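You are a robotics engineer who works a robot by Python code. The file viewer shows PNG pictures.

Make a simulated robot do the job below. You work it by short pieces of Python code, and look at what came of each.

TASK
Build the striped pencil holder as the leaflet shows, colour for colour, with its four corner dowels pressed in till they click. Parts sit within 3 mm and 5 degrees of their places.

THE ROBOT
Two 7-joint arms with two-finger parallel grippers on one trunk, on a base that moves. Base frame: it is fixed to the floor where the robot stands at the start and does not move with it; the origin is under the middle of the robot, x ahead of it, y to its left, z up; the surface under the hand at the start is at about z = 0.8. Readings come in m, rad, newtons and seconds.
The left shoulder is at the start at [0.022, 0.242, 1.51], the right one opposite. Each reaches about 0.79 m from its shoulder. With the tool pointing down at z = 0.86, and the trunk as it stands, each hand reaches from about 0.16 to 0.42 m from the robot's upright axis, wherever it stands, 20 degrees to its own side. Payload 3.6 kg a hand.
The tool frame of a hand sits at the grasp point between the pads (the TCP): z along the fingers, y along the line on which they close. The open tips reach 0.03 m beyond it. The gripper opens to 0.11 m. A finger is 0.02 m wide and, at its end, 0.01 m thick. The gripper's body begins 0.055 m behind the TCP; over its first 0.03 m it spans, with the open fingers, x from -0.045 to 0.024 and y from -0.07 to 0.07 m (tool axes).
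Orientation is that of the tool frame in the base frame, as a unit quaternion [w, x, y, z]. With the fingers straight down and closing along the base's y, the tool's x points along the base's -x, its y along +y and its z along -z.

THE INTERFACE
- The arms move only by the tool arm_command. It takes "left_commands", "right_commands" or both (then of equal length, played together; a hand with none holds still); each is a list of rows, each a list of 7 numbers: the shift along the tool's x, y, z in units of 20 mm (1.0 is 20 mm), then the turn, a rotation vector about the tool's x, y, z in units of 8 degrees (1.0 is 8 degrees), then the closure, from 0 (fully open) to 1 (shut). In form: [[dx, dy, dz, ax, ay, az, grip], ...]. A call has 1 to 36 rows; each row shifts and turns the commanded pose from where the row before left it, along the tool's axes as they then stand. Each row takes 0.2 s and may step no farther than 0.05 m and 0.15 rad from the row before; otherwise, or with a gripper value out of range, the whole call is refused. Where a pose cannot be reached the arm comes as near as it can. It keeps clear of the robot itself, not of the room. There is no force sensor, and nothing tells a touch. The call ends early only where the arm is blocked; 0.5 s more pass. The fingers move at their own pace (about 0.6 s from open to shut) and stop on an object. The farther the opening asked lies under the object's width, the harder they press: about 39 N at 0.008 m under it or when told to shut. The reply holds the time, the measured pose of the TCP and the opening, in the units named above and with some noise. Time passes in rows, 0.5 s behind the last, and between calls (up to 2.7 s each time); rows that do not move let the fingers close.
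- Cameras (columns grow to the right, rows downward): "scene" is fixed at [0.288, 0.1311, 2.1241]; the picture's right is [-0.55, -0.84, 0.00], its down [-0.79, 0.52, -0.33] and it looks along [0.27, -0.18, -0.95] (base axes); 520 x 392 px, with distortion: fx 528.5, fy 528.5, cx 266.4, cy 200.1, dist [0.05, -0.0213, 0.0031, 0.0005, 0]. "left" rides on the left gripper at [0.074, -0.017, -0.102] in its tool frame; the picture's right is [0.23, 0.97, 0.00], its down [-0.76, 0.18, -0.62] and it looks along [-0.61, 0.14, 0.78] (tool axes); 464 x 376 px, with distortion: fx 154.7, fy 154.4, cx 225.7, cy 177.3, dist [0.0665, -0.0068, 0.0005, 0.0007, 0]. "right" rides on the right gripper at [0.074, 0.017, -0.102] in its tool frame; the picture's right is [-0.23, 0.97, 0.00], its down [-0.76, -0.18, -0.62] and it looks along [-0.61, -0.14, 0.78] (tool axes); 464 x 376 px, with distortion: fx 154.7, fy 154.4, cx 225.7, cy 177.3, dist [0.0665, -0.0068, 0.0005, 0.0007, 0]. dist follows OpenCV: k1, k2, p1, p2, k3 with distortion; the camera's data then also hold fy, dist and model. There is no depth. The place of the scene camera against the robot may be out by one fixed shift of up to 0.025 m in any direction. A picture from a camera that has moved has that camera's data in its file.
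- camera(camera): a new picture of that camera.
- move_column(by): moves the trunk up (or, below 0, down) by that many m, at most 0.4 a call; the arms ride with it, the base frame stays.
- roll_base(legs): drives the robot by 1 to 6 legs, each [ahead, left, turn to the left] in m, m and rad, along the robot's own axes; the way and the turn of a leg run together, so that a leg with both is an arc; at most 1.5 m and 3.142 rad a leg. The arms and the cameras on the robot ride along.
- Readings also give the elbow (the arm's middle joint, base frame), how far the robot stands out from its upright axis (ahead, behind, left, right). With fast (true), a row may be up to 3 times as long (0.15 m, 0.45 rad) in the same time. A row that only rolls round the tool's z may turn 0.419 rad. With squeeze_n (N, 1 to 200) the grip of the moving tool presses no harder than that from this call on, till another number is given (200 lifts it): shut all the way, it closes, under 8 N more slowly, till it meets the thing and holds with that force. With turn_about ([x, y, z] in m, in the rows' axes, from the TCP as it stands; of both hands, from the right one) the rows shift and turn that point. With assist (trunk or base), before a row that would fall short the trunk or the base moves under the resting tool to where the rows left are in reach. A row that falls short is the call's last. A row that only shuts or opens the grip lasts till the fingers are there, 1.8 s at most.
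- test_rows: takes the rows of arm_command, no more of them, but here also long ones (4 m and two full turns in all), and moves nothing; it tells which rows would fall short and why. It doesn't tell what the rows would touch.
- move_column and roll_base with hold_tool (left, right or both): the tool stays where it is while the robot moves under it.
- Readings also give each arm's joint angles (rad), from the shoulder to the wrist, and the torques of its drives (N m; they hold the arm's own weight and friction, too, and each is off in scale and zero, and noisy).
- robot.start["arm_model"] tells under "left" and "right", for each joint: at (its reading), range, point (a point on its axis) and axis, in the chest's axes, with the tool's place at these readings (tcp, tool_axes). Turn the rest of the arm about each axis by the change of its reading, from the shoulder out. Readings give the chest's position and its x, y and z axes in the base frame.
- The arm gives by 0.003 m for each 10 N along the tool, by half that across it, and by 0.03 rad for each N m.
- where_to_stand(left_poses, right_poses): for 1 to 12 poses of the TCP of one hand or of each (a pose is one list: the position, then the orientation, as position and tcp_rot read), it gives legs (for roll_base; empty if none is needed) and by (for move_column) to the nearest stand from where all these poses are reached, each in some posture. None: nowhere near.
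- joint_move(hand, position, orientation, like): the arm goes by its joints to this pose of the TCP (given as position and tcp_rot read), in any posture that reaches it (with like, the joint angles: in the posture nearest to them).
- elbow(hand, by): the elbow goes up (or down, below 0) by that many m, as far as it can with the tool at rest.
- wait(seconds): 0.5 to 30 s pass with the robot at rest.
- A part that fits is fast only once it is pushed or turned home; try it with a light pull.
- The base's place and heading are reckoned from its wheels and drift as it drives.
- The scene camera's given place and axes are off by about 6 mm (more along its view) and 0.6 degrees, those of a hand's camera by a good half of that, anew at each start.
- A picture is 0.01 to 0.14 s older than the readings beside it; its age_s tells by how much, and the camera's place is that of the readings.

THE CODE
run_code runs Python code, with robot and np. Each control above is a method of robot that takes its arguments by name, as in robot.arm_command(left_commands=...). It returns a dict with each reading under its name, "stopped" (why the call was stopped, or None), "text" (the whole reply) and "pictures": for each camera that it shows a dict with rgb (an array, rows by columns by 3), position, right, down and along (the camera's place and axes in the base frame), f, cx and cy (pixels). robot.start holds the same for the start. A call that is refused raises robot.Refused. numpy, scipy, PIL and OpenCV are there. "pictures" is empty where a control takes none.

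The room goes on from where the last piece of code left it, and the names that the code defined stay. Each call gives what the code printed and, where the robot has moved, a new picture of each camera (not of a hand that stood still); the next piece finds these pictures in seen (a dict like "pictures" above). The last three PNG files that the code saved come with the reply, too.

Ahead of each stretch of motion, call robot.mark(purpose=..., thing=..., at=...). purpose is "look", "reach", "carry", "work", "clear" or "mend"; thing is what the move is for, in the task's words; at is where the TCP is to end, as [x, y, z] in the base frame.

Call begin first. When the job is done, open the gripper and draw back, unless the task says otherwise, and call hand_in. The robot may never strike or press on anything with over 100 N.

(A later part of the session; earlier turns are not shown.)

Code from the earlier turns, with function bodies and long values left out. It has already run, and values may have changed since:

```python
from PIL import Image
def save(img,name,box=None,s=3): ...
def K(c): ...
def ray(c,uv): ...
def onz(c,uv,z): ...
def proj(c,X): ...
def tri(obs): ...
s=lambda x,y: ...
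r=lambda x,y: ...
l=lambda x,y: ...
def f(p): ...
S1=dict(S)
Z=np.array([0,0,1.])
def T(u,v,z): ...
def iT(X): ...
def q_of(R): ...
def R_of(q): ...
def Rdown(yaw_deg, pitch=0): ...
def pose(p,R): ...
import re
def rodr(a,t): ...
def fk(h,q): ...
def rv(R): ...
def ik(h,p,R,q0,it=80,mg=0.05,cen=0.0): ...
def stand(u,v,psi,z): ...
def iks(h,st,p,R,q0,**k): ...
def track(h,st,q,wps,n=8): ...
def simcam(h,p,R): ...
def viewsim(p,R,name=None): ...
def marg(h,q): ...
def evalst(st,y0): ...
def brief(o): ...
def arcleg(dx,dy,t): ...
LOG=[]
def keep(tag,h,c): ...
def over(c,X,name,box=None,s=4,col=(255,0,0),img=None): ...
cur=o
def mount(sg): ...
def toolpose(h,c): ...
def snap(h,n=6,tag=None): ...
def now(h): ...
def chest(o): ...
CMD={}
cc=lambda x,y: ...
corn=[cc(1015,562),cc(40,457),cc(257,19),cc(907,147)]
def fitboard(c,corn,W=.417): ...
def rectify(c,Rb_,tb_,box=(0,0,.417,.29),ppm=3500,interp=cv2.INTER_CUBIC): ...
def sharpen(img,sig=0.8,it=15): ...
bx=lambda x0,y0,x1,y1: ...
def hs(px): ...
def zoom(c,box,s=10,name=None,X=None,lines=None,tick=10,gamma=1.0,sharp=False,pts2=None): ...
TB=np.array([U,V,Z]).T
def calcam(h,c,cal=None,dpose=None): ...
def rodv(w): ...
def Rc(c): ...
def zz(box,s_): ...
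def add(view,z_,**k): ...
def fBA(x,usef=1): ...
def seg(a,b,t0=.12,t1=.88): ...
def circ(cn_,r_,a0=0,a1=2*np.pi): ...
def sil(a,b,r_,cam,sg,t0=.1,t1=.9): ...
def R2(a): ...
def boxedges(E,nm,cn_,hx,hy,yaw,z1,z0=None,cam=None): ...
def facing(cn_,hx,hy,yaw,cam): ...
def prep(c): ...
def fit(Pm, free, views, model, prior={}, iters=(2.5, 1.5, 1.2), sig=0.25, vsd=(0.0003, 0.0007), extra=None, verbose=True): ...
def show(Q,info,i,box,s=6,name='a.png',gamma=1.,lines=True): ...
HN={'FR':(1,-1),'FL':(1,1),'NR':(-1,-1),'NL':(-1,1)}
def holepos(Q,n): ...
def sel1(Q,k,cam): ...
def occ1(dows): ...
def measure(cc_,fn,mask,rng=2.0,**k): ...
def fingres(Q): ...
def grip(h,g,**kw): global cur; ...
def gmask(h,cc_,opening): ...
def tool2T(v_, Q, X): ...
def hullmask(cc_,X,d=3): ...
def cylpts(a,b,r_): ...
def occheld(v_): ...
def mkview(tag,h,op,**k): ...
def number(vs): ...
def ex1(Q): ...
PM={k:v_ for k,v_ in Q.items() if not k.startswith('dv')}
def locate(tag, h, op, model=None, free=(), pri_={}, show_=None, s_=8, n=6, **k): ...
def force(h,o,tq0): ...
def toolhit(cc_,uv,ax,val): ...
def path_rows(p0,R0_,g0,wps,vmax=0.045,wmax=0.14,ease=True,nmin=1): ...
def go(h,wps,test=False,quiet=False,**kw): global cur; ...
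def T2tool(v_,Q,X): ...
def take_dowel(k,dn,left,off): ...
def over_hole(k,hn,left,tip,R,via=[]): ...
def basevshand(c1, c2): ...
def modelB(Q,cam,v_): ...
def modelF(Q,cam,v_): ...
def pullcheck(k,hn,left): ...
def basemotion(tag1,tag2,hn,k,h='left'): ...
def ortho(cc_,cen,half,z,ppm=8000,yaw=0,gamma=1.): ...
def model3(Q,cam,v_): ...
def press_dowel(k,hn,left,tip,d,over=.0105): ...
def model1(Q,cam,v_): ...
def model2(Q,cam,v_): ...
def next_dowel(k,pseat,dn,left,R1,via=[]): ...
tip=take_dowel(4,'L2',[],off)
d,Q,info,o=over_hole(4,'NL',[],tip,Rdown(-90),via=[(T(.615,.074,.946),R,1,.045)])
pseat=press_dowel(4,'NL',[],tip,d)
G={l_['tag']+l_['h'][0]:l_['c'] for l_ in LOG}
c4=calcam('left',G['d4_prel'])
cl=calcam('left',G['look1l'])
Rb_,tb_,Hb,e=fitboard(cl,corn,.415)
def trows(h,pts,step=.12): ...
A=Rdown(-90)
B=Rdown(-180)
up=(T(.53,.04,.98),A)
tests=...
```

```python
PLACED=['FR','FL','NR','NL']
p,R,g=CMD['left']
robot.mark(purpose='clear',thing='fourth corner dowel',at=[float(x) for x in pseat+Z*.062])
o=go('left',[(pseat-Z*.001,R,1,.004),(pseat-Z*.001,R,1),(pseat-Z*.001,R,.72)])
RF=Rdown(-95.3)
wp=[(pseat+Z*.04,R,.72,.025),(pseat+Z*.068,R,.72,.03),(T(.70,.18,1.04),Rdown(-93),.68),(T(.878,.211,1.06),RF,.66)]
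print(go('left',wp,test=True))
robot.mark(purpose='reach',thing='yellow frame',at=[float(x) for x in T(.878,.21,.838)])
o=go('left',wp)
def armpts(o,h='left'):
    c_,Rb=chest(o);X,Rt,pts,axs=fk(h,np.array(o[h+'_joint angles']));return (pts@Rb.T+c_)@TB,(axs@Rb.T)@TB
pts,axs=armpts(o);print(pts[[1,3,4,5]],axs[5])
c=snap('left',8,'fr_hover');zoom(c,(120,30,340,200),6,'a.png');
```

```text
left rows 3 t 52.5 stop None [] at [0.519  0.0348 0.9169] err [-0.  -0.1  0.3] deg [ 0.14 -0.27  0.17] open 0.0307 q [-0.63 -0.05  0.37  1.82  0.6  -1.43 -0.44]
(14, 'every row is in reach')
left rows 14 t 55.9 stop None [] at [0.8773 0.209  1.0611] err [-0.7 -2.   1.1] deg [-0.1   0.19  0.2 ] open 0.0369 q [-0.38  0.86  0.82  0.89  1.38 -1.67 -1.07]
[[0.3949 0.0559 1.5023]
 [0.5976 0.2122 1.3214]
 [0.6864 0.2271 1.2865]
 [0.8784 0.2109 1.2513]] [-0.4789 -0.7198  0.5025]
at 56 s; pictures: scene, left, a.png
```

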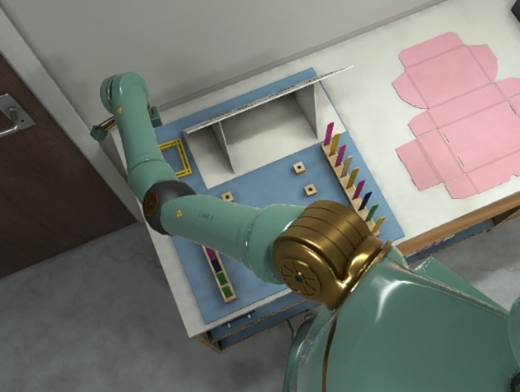

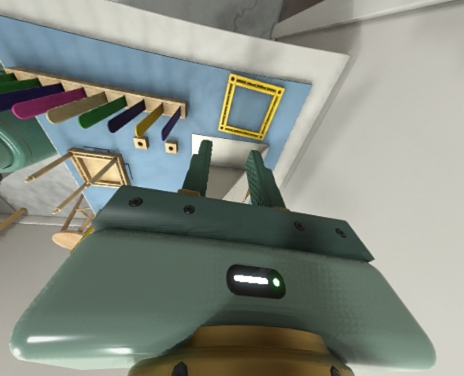

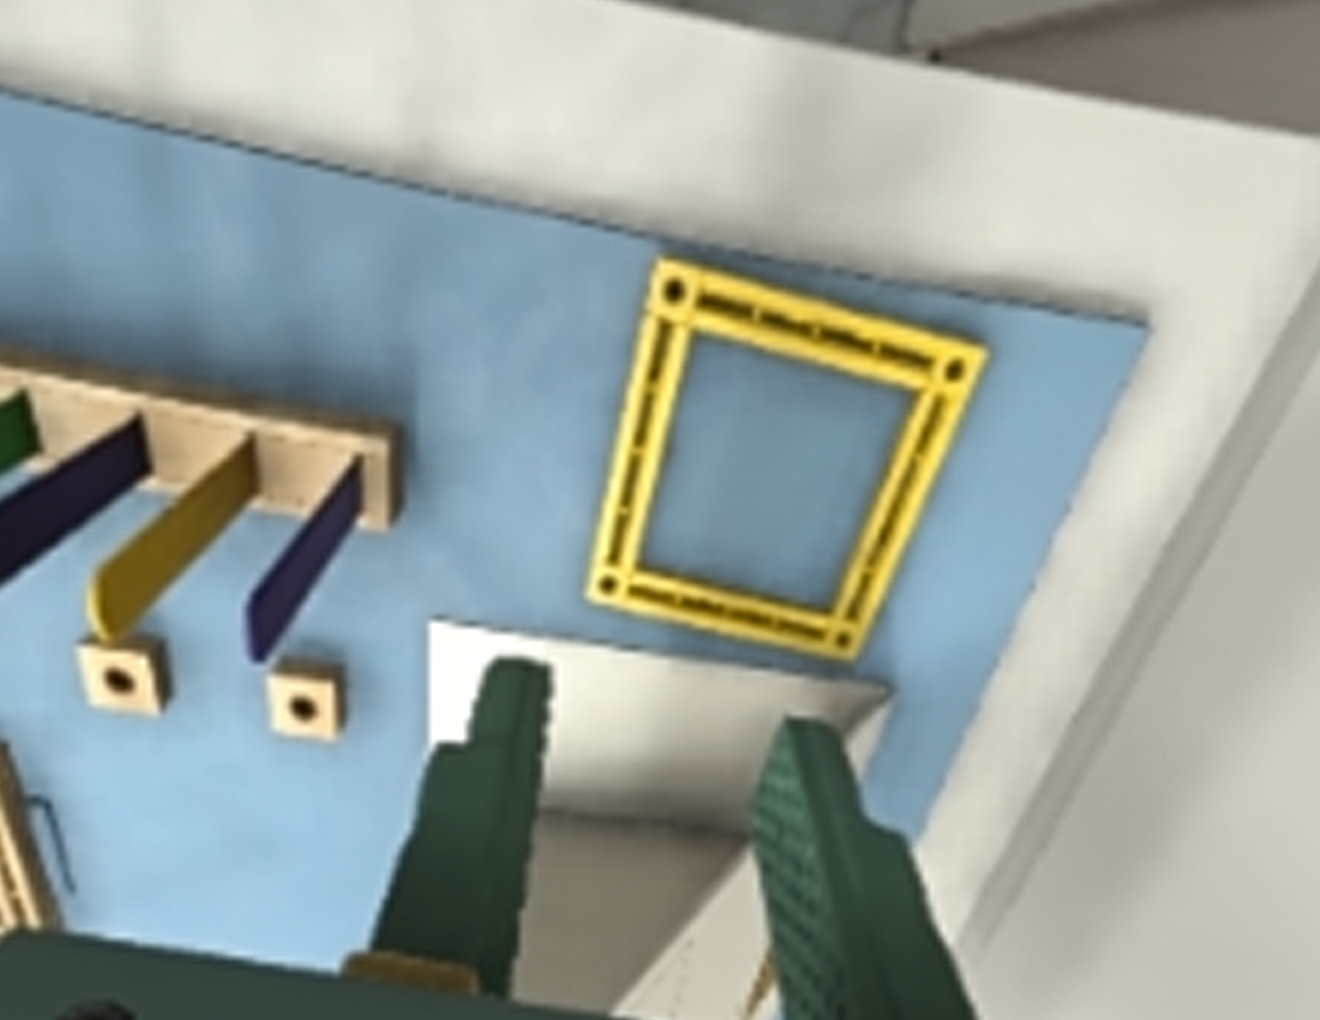

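```python
def armover(cs,o,h,box,s_=8):
    pts,axs=armpts(o,h);w=pts[5];a=axs[5];e1=np.cross(a,[0,0,1]);e1/=np.linalg.norm(e1);e2=np.cross(a,e1);t=np.linspace(0,2*np.pi,30)[:,None]
    ls=[(w+a*k+.044*(np.cos(t)*e1+np.sin(t)*e2))@TB.T for k in (-.045,0,.045)]+[pts[[3,4,5,6]]@TB.T]
    return zoom(cs,box,s_,lines=ls)
Sn=dict(S1);Sn['rgb']=seen['scene']['rgb']
Image.fromarray(np.hstack([armover(S1,robot.start,'right',(370,110,470,220),7),armover(Sn,cur,'left',(80,55,180,165),7)])).save('b.png')
def frameedges(E,Q,X,cam,pre='fr'):
    # X(points in frame coords; z=0 is its top) -> table
    fa,fi,fh,ft=float(Q['fa']),float(Q['fi']),float(Q['hp']),float(Q['ft']);o_=X(np.zeros((1,3)))[0];Rf=(X(np.eye(3))-o_).T;cl=Rf.T@(cam-o_)
    W=lambda f:(lambda t:X(f(t)))
    for i,(nx,ny) in enumerate(((1,0),(0,-1),(-1,0),(0,1))):
        n=np.array([nx,ny,0.]);tt=np.array([-ny,nx,0.]);dist=cl@n
        zo=-ft if dist>fa else 0;zi=-ft if dist<fi else 0
        E[pre+'o%d'%i]=W(seg(n*fa-tt*fa+[0,0,zo],n*fa+tt*fa+[0,0,zo],.05,.95));E[pre+'i%d'%i]=W(seg(n*fi-tt*fi+[0,0,zi],n*fi+tt*fi+[0,0,zi],.06,.94))
        if dist>fa+.05: E[pre+'ot%d'%i]=W(seg(n*fa-tt*fa,n*fa+tt*fa,.05,.95))
        if dist<fi-.07: E[pre+'it%d'%i]=W(seg(n*fi-tt*fi,n*fi+tt*fi,.08,.92))
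    for k,(a,b) in HN.items(): E[pre+'h'+k]=W(circ([a*fh,b*fh,0],Q['fhr']))
def modelFr(Q,cam,v_):
    E=model3(Q,cam,v_);f=Q['fr'];frameedges(E,Q,lambda X:X@R2(f[2]).T+[f[0],f[1],Q['zm']+Q['ft']],cam);return E
PM.update(fa=np.array(.0555),fi=np.array(.040),ft=np.array(.005),fhr=np.array(.004),fr=np.array([.925,.1935,-.092]))
VW=number([mkview('fr_hover','left',.037,dow=[],placed=PLACED,nobase=1),mkview('d4_pre','left',.031,dow=['L2'],nobase=1),mkview('d3_pre','left',.031,dow=['L1','L2'],nobase=1)])
Q,info=fit(PM,['fr','fa','fi','ft','fhr','rkL'],VW,modelFr,{},iters=(3,2,1.5,1.2),vsd=(.001,.002))
show(Q,info,0,(130,60,300,160),8,'a.png');
```

```text
fr       [923.2  193.24 -94.43] +- [0.2  0.18 1.49]
fa       55.35 +- 0.09
fi       40.28 +- 0.07
ft       7.83 +- 0.13
fhr      3.27 +- 0.07
rkL      [647.32 181.3 ] +- [0.14 0.26]
dv0      [-0.07  0.38  0.02  0.23  0.61  0.92] +- [0.32 0.44 0.38 1.54 1.12 0.98]
dv1      [0.13 0.44 0.51 0.91 0.64 0.84] +- [0.09 0.13 0.16 1.22 0.7  0.78]
dv2      [-2.13  0.69  0.12  0.69 -2.07 -0.25] +- [0.09 0.18 0.25 1.32 0.92 0.91]
n [418, 360, 305] med|r| [0.12, 0.1, 0.13]
at 56 s; pictures: b.png, a.png
```

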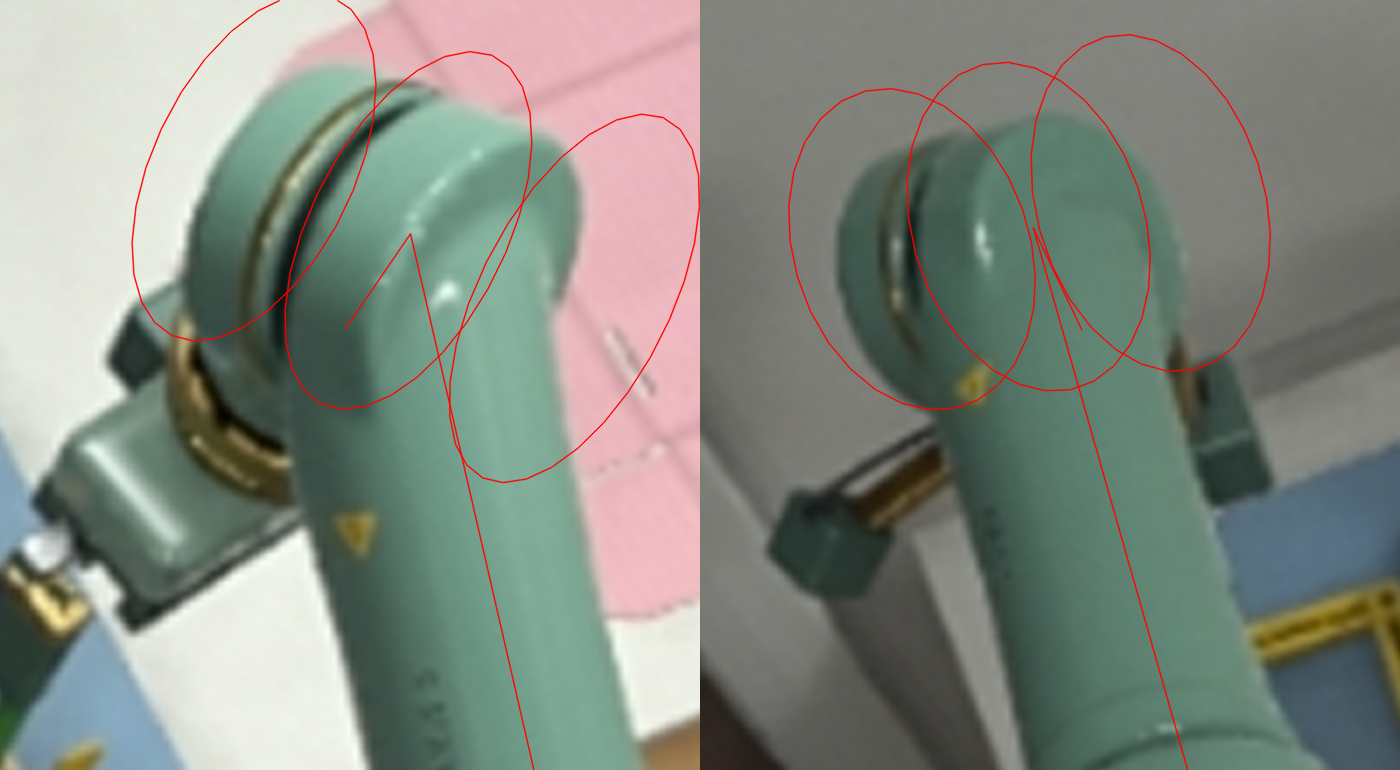

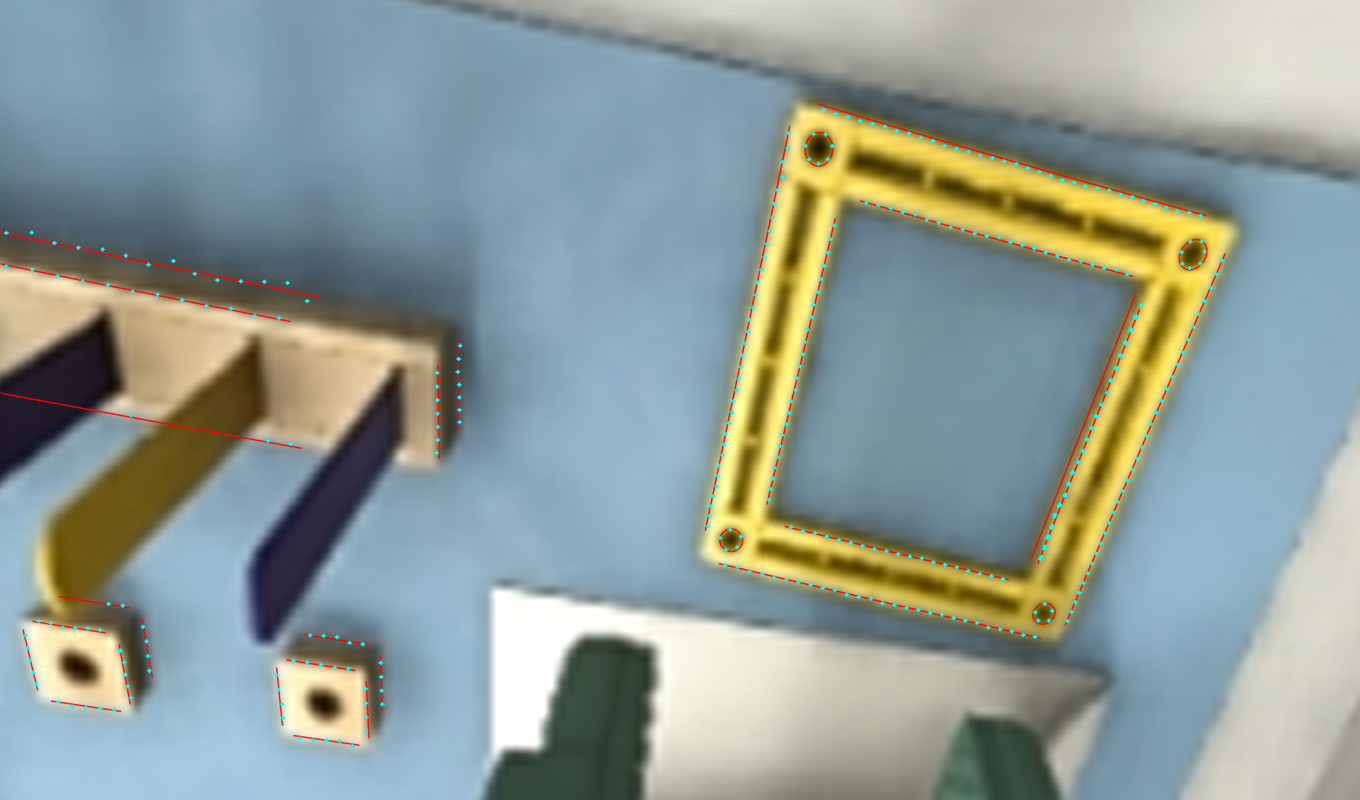

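```python
PM.update({k:Q[k] for k in ['fr','fa','fi','ft','fhr','rkL']})
o=robot.move_column(by=-0.195);cur=o;brief(o);print([l_ for l_ in o['text'].split('\n') if not re.match(r'^(time_s|left_|right_|trunk travel|robot x|stands out|chest )',l_)])
Q,info,v_=locate('fr_low','left',.037,model=modelFr,dow=[],placed=PLACED,nobase=1,free=['fr'],pri_={'fr':(PM['fr'],[.001,.001,.005])})
print('tcp',tool2T(v_,Q,[0,0,0]),'tips',tool2T(v_,Q,[0,0,.03]),np.degrees(iT(rv(v_['c']['tool'][1]@RF.T))))
show(Q,info,0,(120,20,400,220),5,'a.png');
```

```text
stopped None
time_s 58.8
left_position [0.9018, 0.0726, 0.8656]
left_tcp_rot [0.0, 0.788, 0.616, -0.001]
left_opening 0.0369
left_joint angles [-0.442, 0.878, 0.799, 0.906, 1.47, -1.602, -1.096]
left_elbow [0.6239, 0.114, 1.1357]
right_position [0.0304, -0.5948, 0.9551]
right_opening 0.1098
right_joint angles [0.555, -0.145, 0.29, 1.573, 1.724, 2.679, 1.695]
robot x, y, heading [0.164, -0.0564, -1.277]
stands out [0.525, 0.319, 0.806, 0.352]
chest position [0.1679, -0.0773, 1.3086]
chest axes [[0.2918, -0.9546, -0.0603], [0.9563, 0.2923, -0.0002], [0.0178, -0.0576, 0.9982]]
trunk travel left (down, up) [-0.421, 0.342]
[]
fr_low dv mm [ 1.02 -0.76 -0.22] mrad [-0.  -0.1  0.1] n 387 med 0.12 {'fr': array([923.42, 193.21, -94.11])}
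tcp [0.8774 0.2107 0.8666] tips [0.8773 0.2107 0.8366] [0.0252 0.185  0.2016]
at 59 s; pictures: scene, right, left, a.png
```

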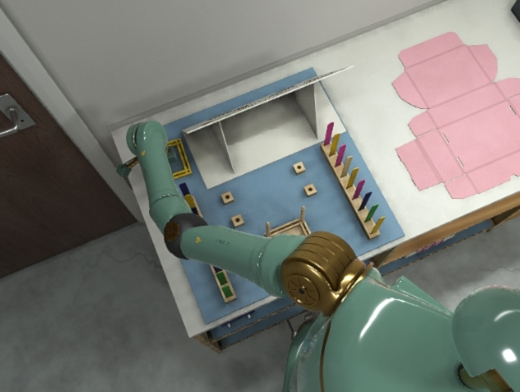

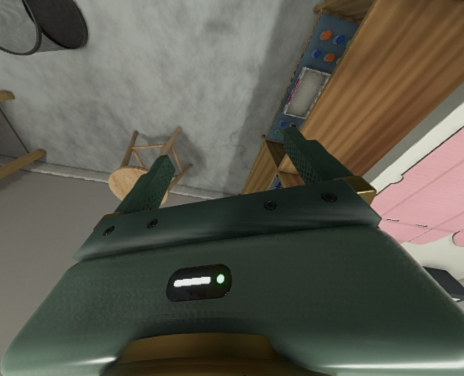

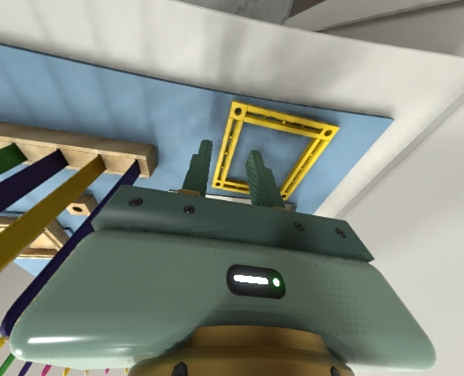

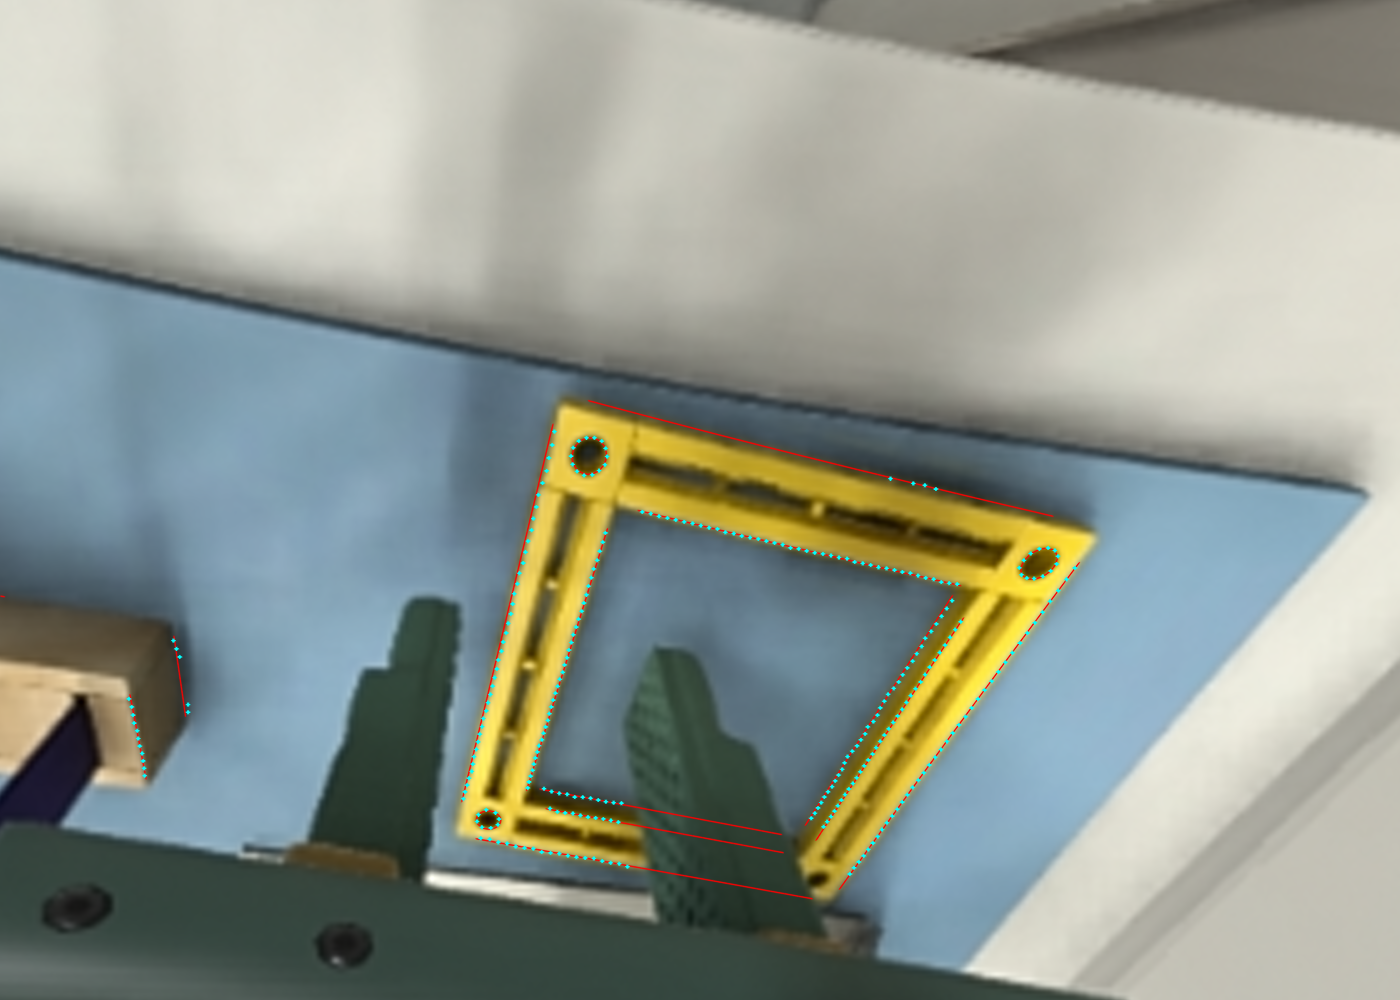

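```python
CMD['left']=(T(.8774,.2107,.8666),RF,.66)
wp=[(T(.8767,.206,.8385),RF,.7,.012)]
print(go('left',wp,test=True))
o=go('left',wp)
o=grip('left',1)
def modelFH(Q,cam,v_):
    E=model3(Q,cam,v_);f=Q['fh'];R0f=np.array([[0,1,0],[1,0,0],[0,0,-1.]]);Rf=rodv(f[3:])@R0f
    frameedges(E,Q,lambda X:tool2T(v_,Q,X@Rf.T+f[:3]),cam);return E
def frame2T(v_,Q,X): f=Q['fh'];Rf=rodv(f[3:])@np.array([[0,1,0],[1,0,0],[0,0,-1.]]);return tool2T(v_,Q,np.array(X)@Rf.T+f[:3])
PM['fh']=np.array([-.0082,.0478,.0237,0,0,0])
Q,info,v_=locate('fr_grip','left',.015,model=modelFH,dow=[],placed=PLACED,nobase=1,free=['fh'])
print('frame corners z',[frame2T(v_,Q,[a*.048,b*.048,0]) for a,b in HN.values()]);PM['fh']=Q['fh']
show(Q,info,0,(120,20,400,220),5,'a.png');
```

```text
(3, 'every row is in reach')
left rows 3 t 60.0 stop None [] at [0.8775 0.2072 0.8395] err [0.8 1.2 1. ] deg [0.1  0.07 0.26] open 0.0332 q [-0.35  0.87  0.72  0.8   1.41 -1.52 -1.17]
grip 1 open 0.0138 stopped None t 60.6
fr_grip dv mm [-0.76 -0.55 -0.41] mrad [ 0.   0.8 -0.8] n 326 med 0.12 {'fh': array([-8.28, 47.97, 24.34, -1.62, -3.31,  6.3 ])}
frame corners z [array([0.9666, 0.14  , 0.8152]), array([0.9758, 0.2356, 0.8151]), array([0.871 , 0.1492, 0.815 ]), array([0.8802, 0.2448, 0.8149])]
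at 61 s; pictures: scene, left, a.png
```

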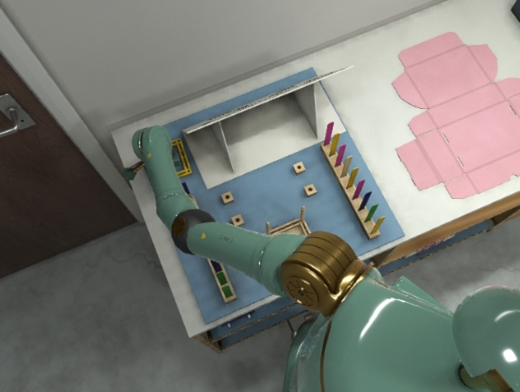

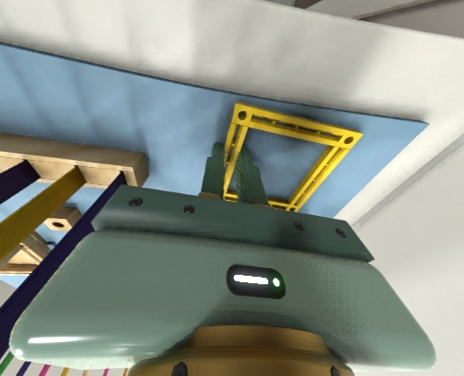

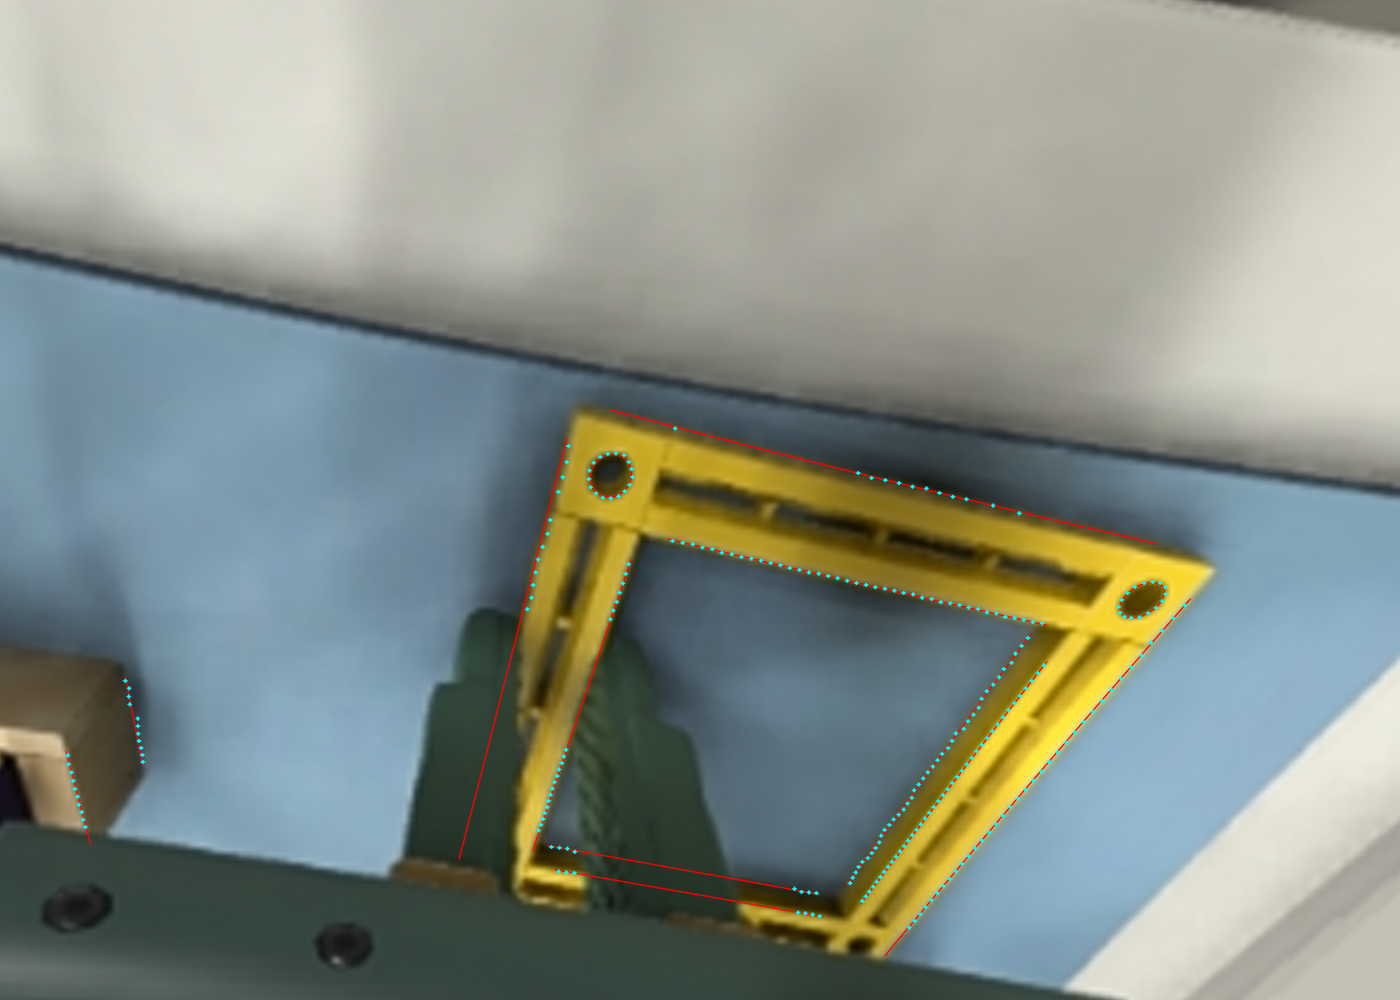

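```python
robot.mark(purpose='carry',thing='yellow frame',at=[float(x) for x in T(.519,-.007,.951)])
p,R,g=CMD['left']
o=go('left',[(p+T(-.002,.008,.016),R,1,.01)])
o=robot.move_column(by=0.205);cur=o;print(o['stopped'],o['chest position'],iT(np.array(o['left_position'])),o['left_opening'],[l_ for l_ in o['text'].split('\n') if not re.match(r'^(time_s|left_|right_|trunk travel|robot x|stands out|chest )',l_)])
Q,info,v_=locate('fr_up','left',.015,model=modelFH,dow=[],placed=PLACED,nobase=1,free=['fh'])
print('tcp',tool2T(v_,Q,[0,0,0]),np.degrees(iT(rv(v_['c']['tool'][1]@RF.T))));PM['fh']=Q['fh']
show(Q,info,0,(120,20,400,220),5,'a.png');
```

```text
left rows 2 t 61.4 stop None [] at [0.8752 0.2143 0.8544] err [ 0.5  0.3 -0.1] deg [0.15 0.01 0.21] open 0.014 q [-0.42  0.87  0.78  0.87  1.45 -1.56 -1.13]
None [0.1623, -0.0576, 1.5107] [0.8743 0.2149 1.0578] 0.0134 []
fr_up dv mm [-0.47 -0.86 -1.15] mrad [-0.1 -0.  -0.3] n 423 med 0.12 {'fh': array([-8.21, 47.93, 24.4 , -0.51, -5.26,  6.69])}
tcp [0.8739 0.2133 1.0579] [0.0809 0.1176 0.2921]
at 64 s; pictures: scene, right, left, a.png
```

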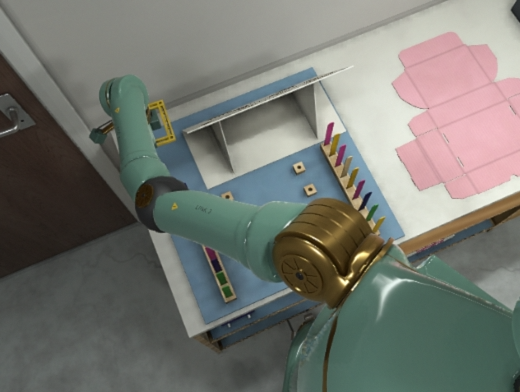

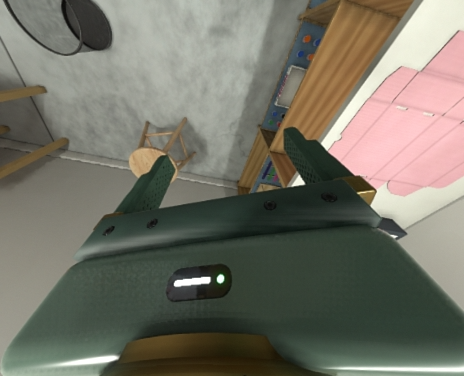

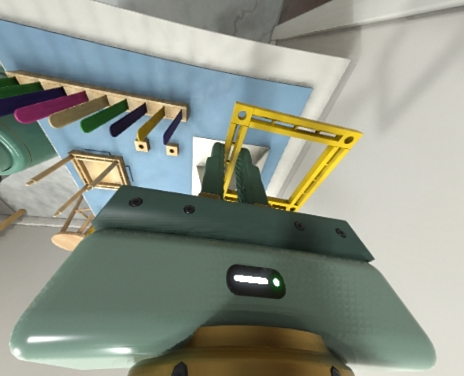

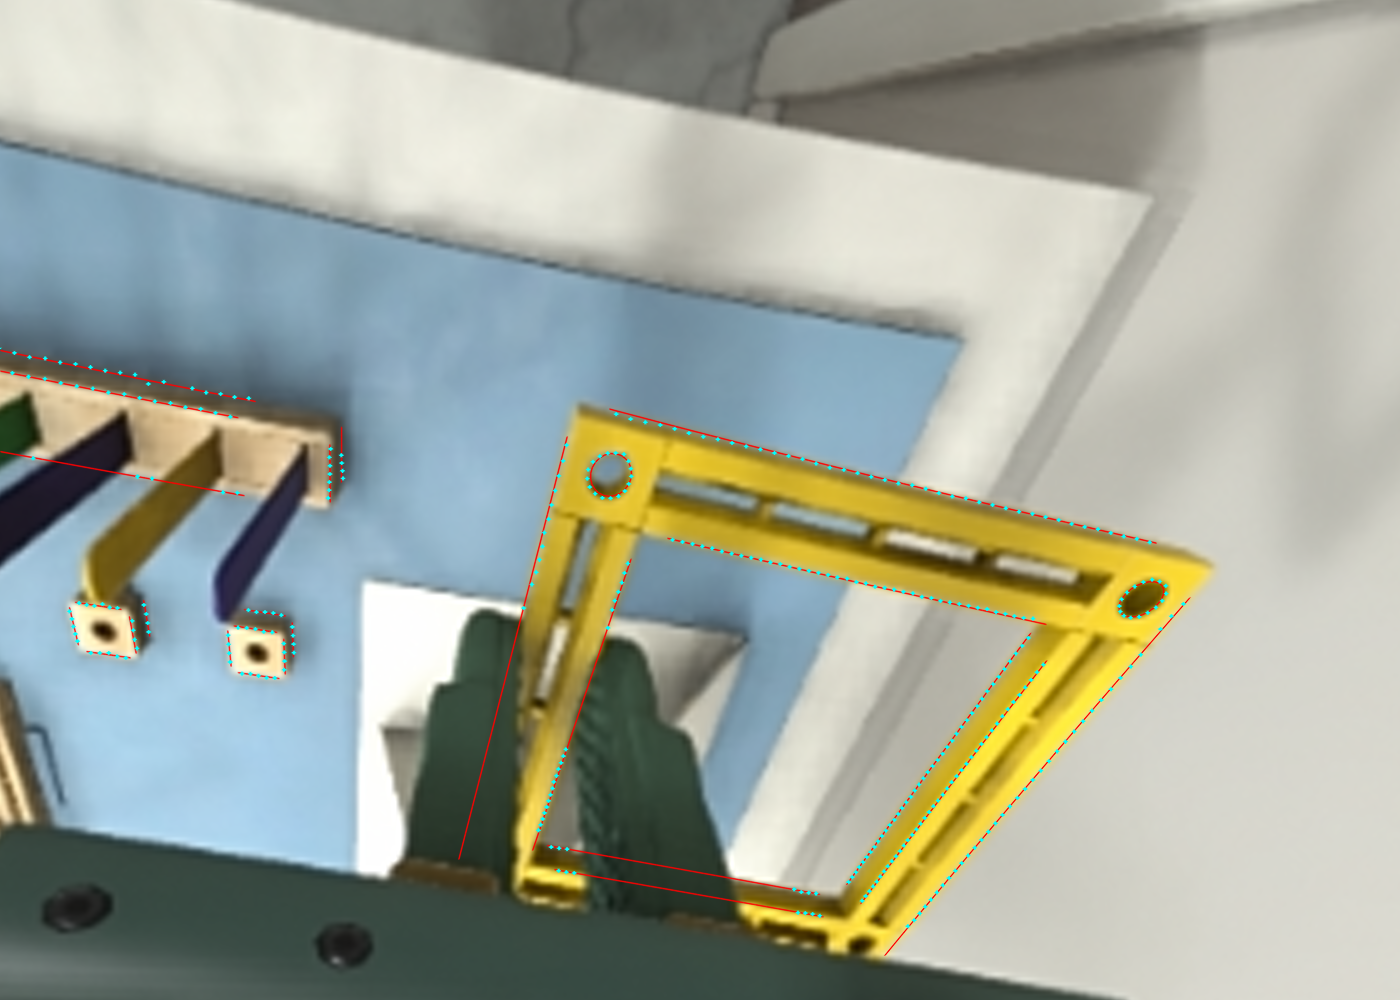

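```python
CMD['left']=(T(.8742,.214,1.058),RF,1)
def frame_target(Q,cen,yaw,ztop):
    f=Q['fh'];Rf=rodv(f[3:])@np.array([[0,1,0],[1,0,0],[0,0,-1.]]);R=TB@R2(yaw)@Rf.T
    return T(cen[0],cen[1],ztop)-R@f[:3],R
pt,Rt=frame_target(PM,PM['base'],PM['base'][2],.962)
wp=[(T(.72,.20,1.04),Rdown(-94),1,.04),(T(.62,.11,1.025),Rdown(-92),1,.04),(pt+Z*.015,Rt,1,.04),(pt,Rt,1,.015)]
print(go('left',wp,test=True))
o=go('left',wp)
def modelFH2(Q,cam,v_):
    E=modelFH(Q,cam,v_);return E
def occframe(v_):
    def f(Q,cc_):
        m=np.zeros((376,464),np.uint8);fa,fi=float(Q['fa']),float(Q['fi'])
        for k in range(4):
            X=np.array([(x,y,z) for x in (fi,fa) for y in np.linspace(-fa,fa,5) for z in (0,-.008)])@R2(k*np.pi/2).T;m|=hullmask(cc_,frame2T(v_,Q,X),4)
        return m
    return f
def locate_frame(tag,leans=True):
    c=snap('left',8,tag);v_=number([mkview(tag,'left',.015,dow=[],placed=PLACED)])
    Q1,i1=fit(PM,['fh'],v_,lambda Q,cam,v:{k:f for k,f in modelFH(Q,cam,v).items() if k.startswith('fr')},{},iters=(2,1.5,1.2),vsd=None,verbose=False);PM['fh']=Q1['fh']
    v_[0]['occ']=occframe(v_[0]);fr=['base']+['lean'+n for n in PLACED]
    Q,info=fit(PM,fr,v_,model3,{**{'lean'+n:(PM['lean'+n],.001) for n in PLACED},'base':(PM['base'],[.001,.001,.01])},iters=(2.5,1.5,1.2),vsd=(.001,.002),verbose=False)
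    print('fh',PM['fh']*1000,'base',Q['base']*1000,'dv',Q['dv0']*1000)
    D=[]
    for n,(a,b) in HN.items():
        pin=np.r_[holepos(Q,n)[:2]+Q['lean'+n]*1.12,Q['zsh2']+.0125];hl=frame2T(v_[0],Q,[a*Q['hp'],b*Q['hp'],-.008]);D.append(pin-hl)
        print(n,'lean',np.round(Q['lean'+n]*1000,2),'+-',np.round(info['sd']['lean'+n]*1000,2),'pin tip - hole bottom',np.round((pin-hl)*1000,2))
    return Q,info,v_[0],np.array(D)
Q,info,v_,D=locate_frame('fr_over');show(Q,info,0,(180,60,380,220),7,'a.png');
```

```text
(13, 'every row is in reach')
left rows 13 t 67.5 stop None [] at [ 0.5209 -0.0076  0.9856] err [ 1.8 -0.3 -0.9] deg [-0.19 -0.1  -0.18] open 0.0134 q [-0.65  0.11  0.21  2.04  0.73 -1.7  -0.08]
fh [-8.1009 47.8746 24.4361 -2.7192 -0.0555  0.3243] base [566.3912 -15.3032 -16.4979] dv [-0.6479  0.6257 -0.469   0.6457 -0.0263  1.8744]
FR lean [1.14 0.23] +- [0.35 0.4 ] pin tip - hole bottom [ -0.84  -0.03 -21.78]
FL lean [-0.4  -0.69] +- [0.69 0.35] pin tip - hole bottom [ -1.67  -1.07 -22.02]
NR lean [-0. -0.] +- [1. 1.] pin tip - hole bottom [ -2.11   0.6  -21.4 ]
NL lean [-0.67  0.22] +- [0.29 0.29] pin tip - hole bottom [ -1.96   0.83 -21.64]
at 67 s; pictures: scene, left, a.png
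```

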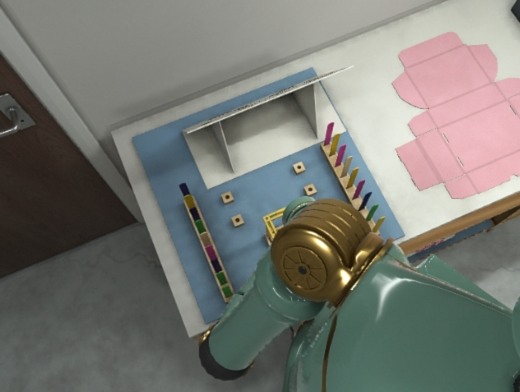

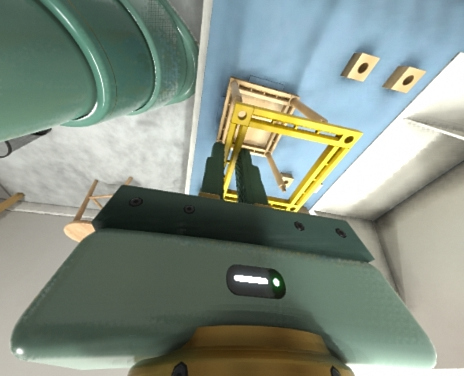

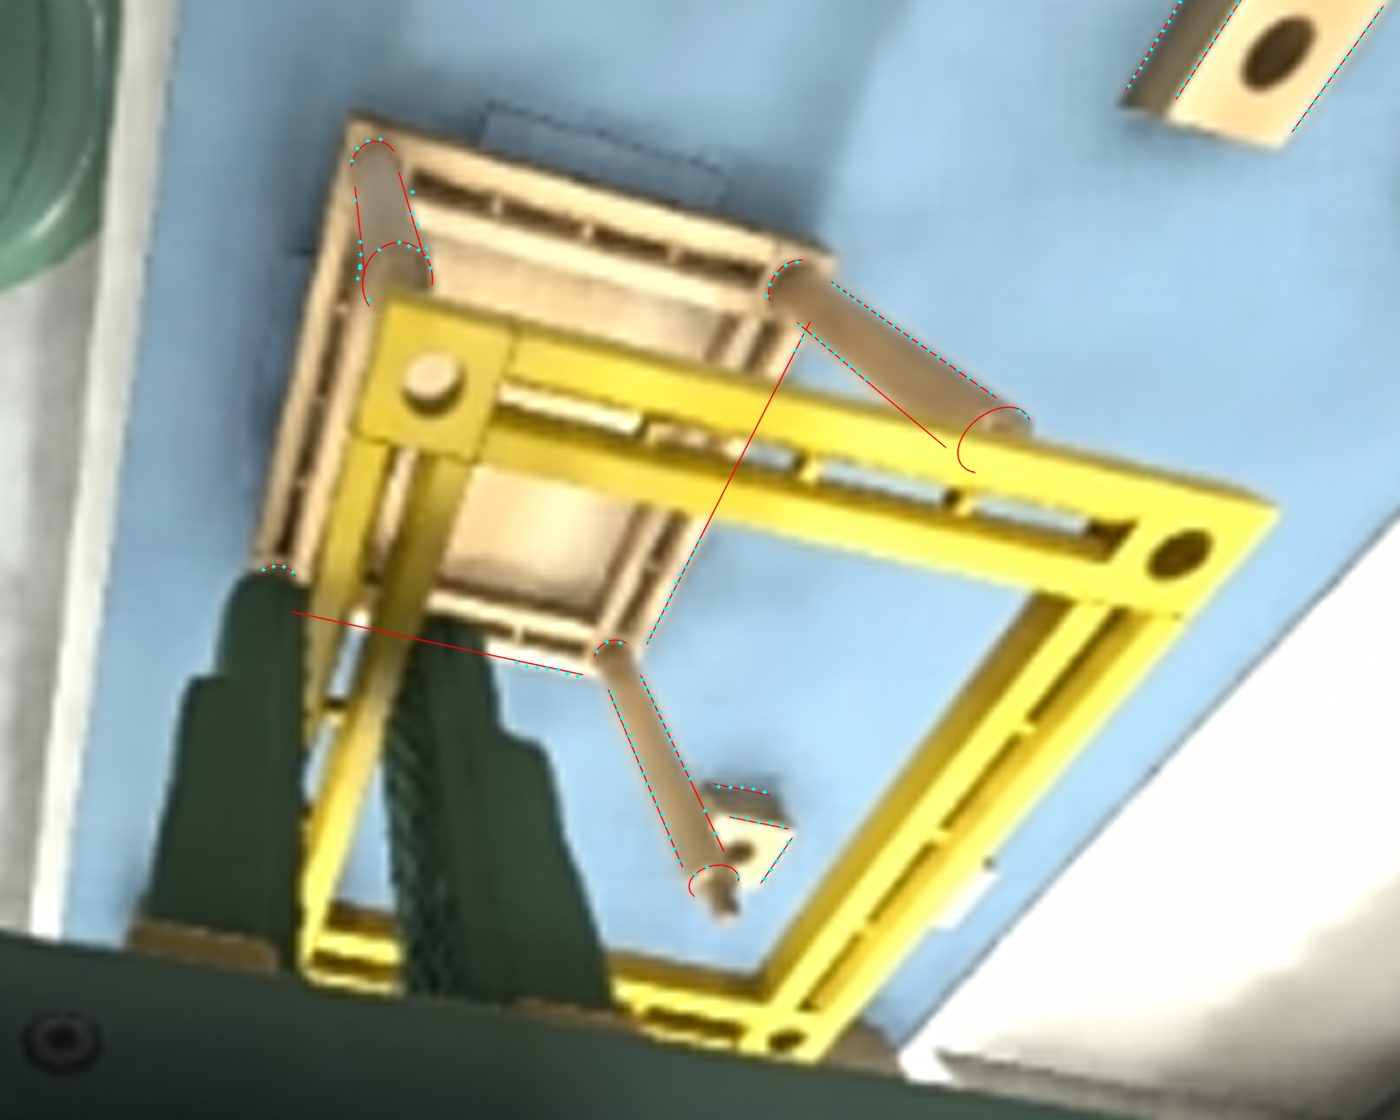

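```python
def rigid(D):
    Pn=np.array([(a,b) for a,b in HN.values()])*.0478;t=D[:,:2].mean(0);e=D[:,:2]-t
    return t,(Pn[:,0]*e[:,1]-Pn[:,1]*e[:,0]).sum()/(Pn**2).sum()
t,yw=rigid(D);print(t,yw)
for n in PLACED: PM['lean'+n]=Q['lean'+n]*.7
PM['base']=Q['base']
p,R,g=CMD['left'];cen=p+R@PM['fh'][:3];Rz=rodv(Z*yw*.7)
o=go('left',[(cen+Rz@(p-cen)+T(t[0],t[1],-.020),Rz@R,1,.008)])
Q,info,v_,D=locate_frame('fr_near');show(Q,info,0,(180,60,380,220),7,'a.png');print(rigid(D))
```

```text
[-0.0016  0.0001] -0.004835616732179952
left rows 3 t 68.3 stop None [] at [ 0.5195 -0.0078  0.9664] err [ 2.  -0.7 -0.1] deg [-0.15  0.01  0.15] open 0.0134 q [-0.63  0.12  0.19  1.96  0.69 -1.62 -0.11]
fh [-8.1726 48.0816 24.5889 -2.0384 -0.7591  0.1964] base [566.3028 -15.2407 -16.7741] dv [-0.6445  0.1836 -0.3744  2.2039 -0.9179 -0.1439]
FR lean [ 1.34 -0.3 ] +- [0.4  0.44] pin tip - hole bottom [ 0.42  0.02 -2.26]
FL lean [-0.22 -0.74] +- [0.96 0.41] pin tip - hole bottom [-0.36 -0.48 -2.67]
NR lean [-0. -0.] +- [1. 1.] pin tip - hole bottom [-1.07  1.32 -2.08]
NL lean [-1.17  1.06] +- [0.56 0.73] pin tip - hole bottom [-1.42  2.49 -2.49]
(array([-0.0006,  0.0008]), np.float64(-0.008186606607221081))
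at 68 s; pictures: scene, left, a.png
```

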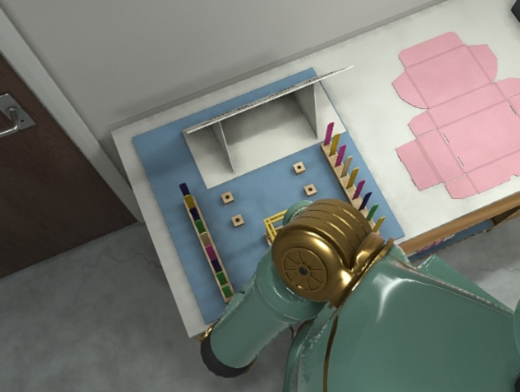

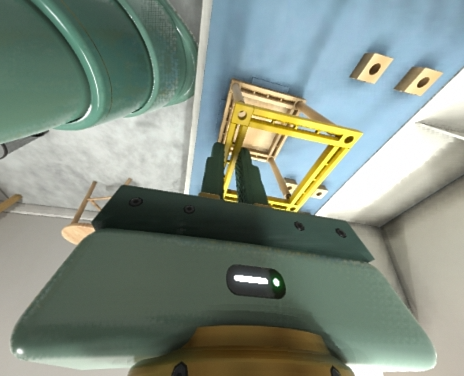

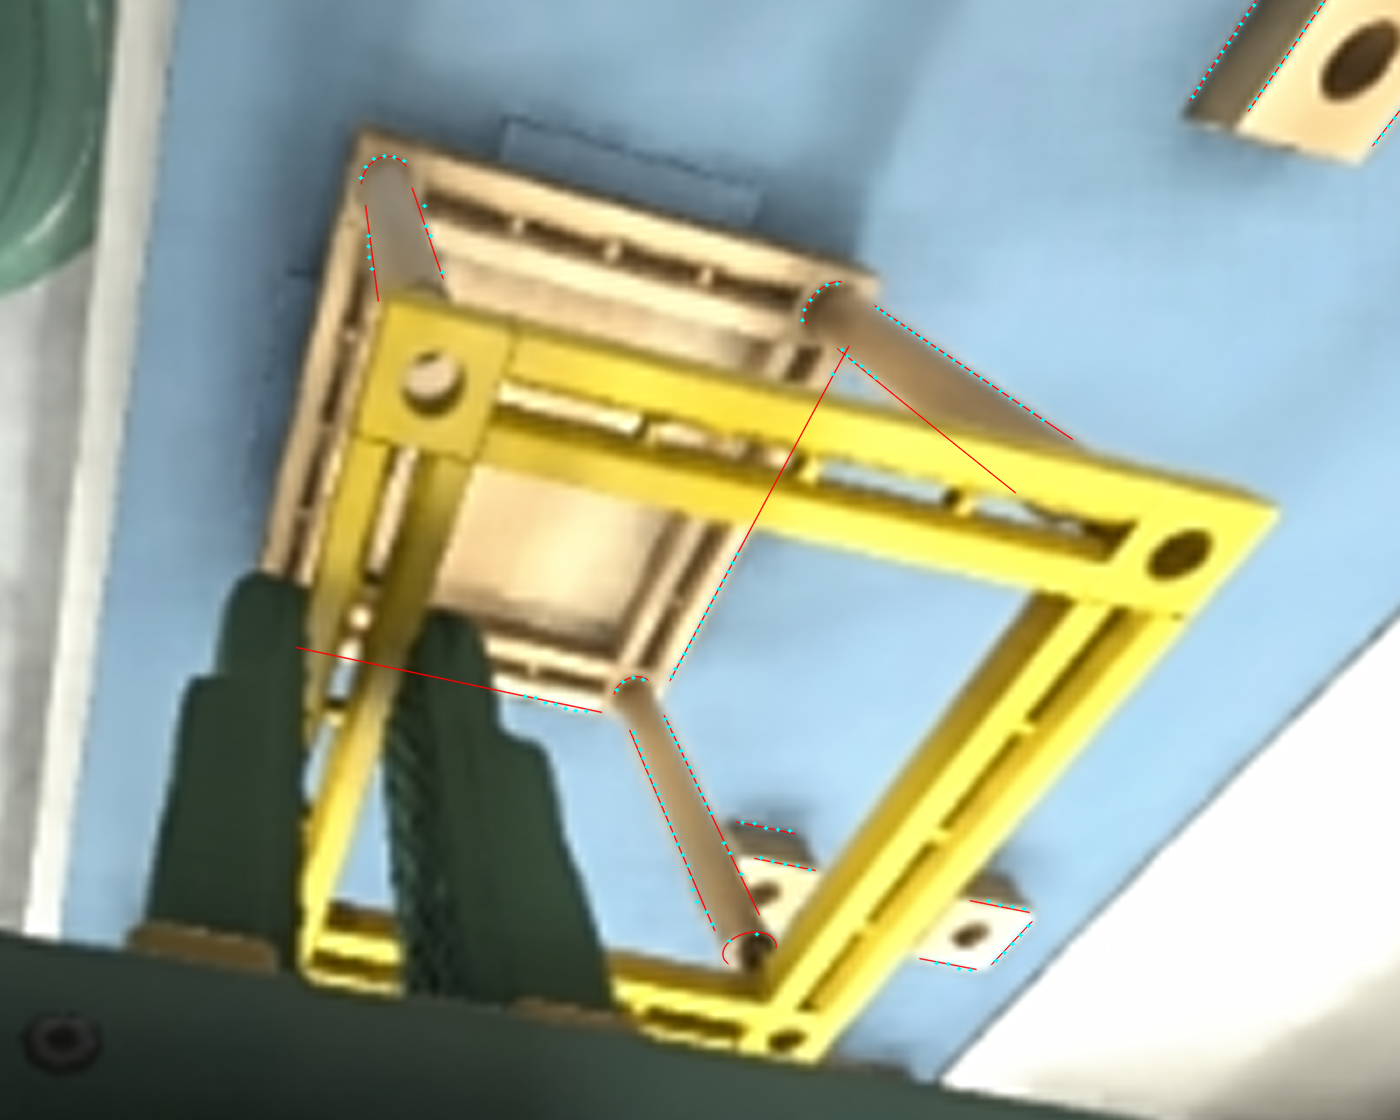

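```python
p,R,g=CMD['left'];cen=p+R@PM['fh'][:3];Rz=rodv(Z*-.005);tq=cur['left_joint torques']
p1=cen+Rz@(p-cen)+T(-.0005,.0006,0)
o=go('left',[(p1-Z*.001,Rz@R,1),(p1-Z*.0145,Rz@R,1,.0035)]);print(force('left',o,tq))
Q,info,v_,D=locate_frame('fr_down');show(Q,info,0,(180,60,380,220),7,'a.png',lines=False);print(rigid(D))
```

```text
left rows 5 t 69.6 stop None [] at [ 0.5191 -0.0076  0.9544] err [ 2.1 -1.3  2.5] deg [-0.57 -0.69 -0.21] open 0.0136 q [-0.63  0.12  0.17  1.92  0.65 -1.54 -0.14]
[-0.   0.   7.7]
fh [ -8.0962  46.5976  23.641   39.7111 -10.4449  16.4597] base [566.3158 -15.2741 -16.7948] dv [-0.8767  0.3427 -1.2624  2.2558 -0.6287  1.2916]
FR lean [0.79 0.16] +- [0.71 0.78] pin tip - hole bottom [3.27 2.03 9.61]
FL lean [-0.13 -0.6 ] +- [0.96 0.4 ] pin tip - hole bottom [ 0.71  1.22 10.83]
NR lean [-0. -0.] +- [1. 1.] pin tip - hole bottom [2.31 0.29 6.96]
NL lean [-0.81  0.84] +- [0.65 0.78] pin tip - hole bottom [-0.12  1.28  8.17]
(array([0.0015, 0.0012]), np.float64(0.01743894437292601))
at 70 s; pictures: scene, left, a.png
```

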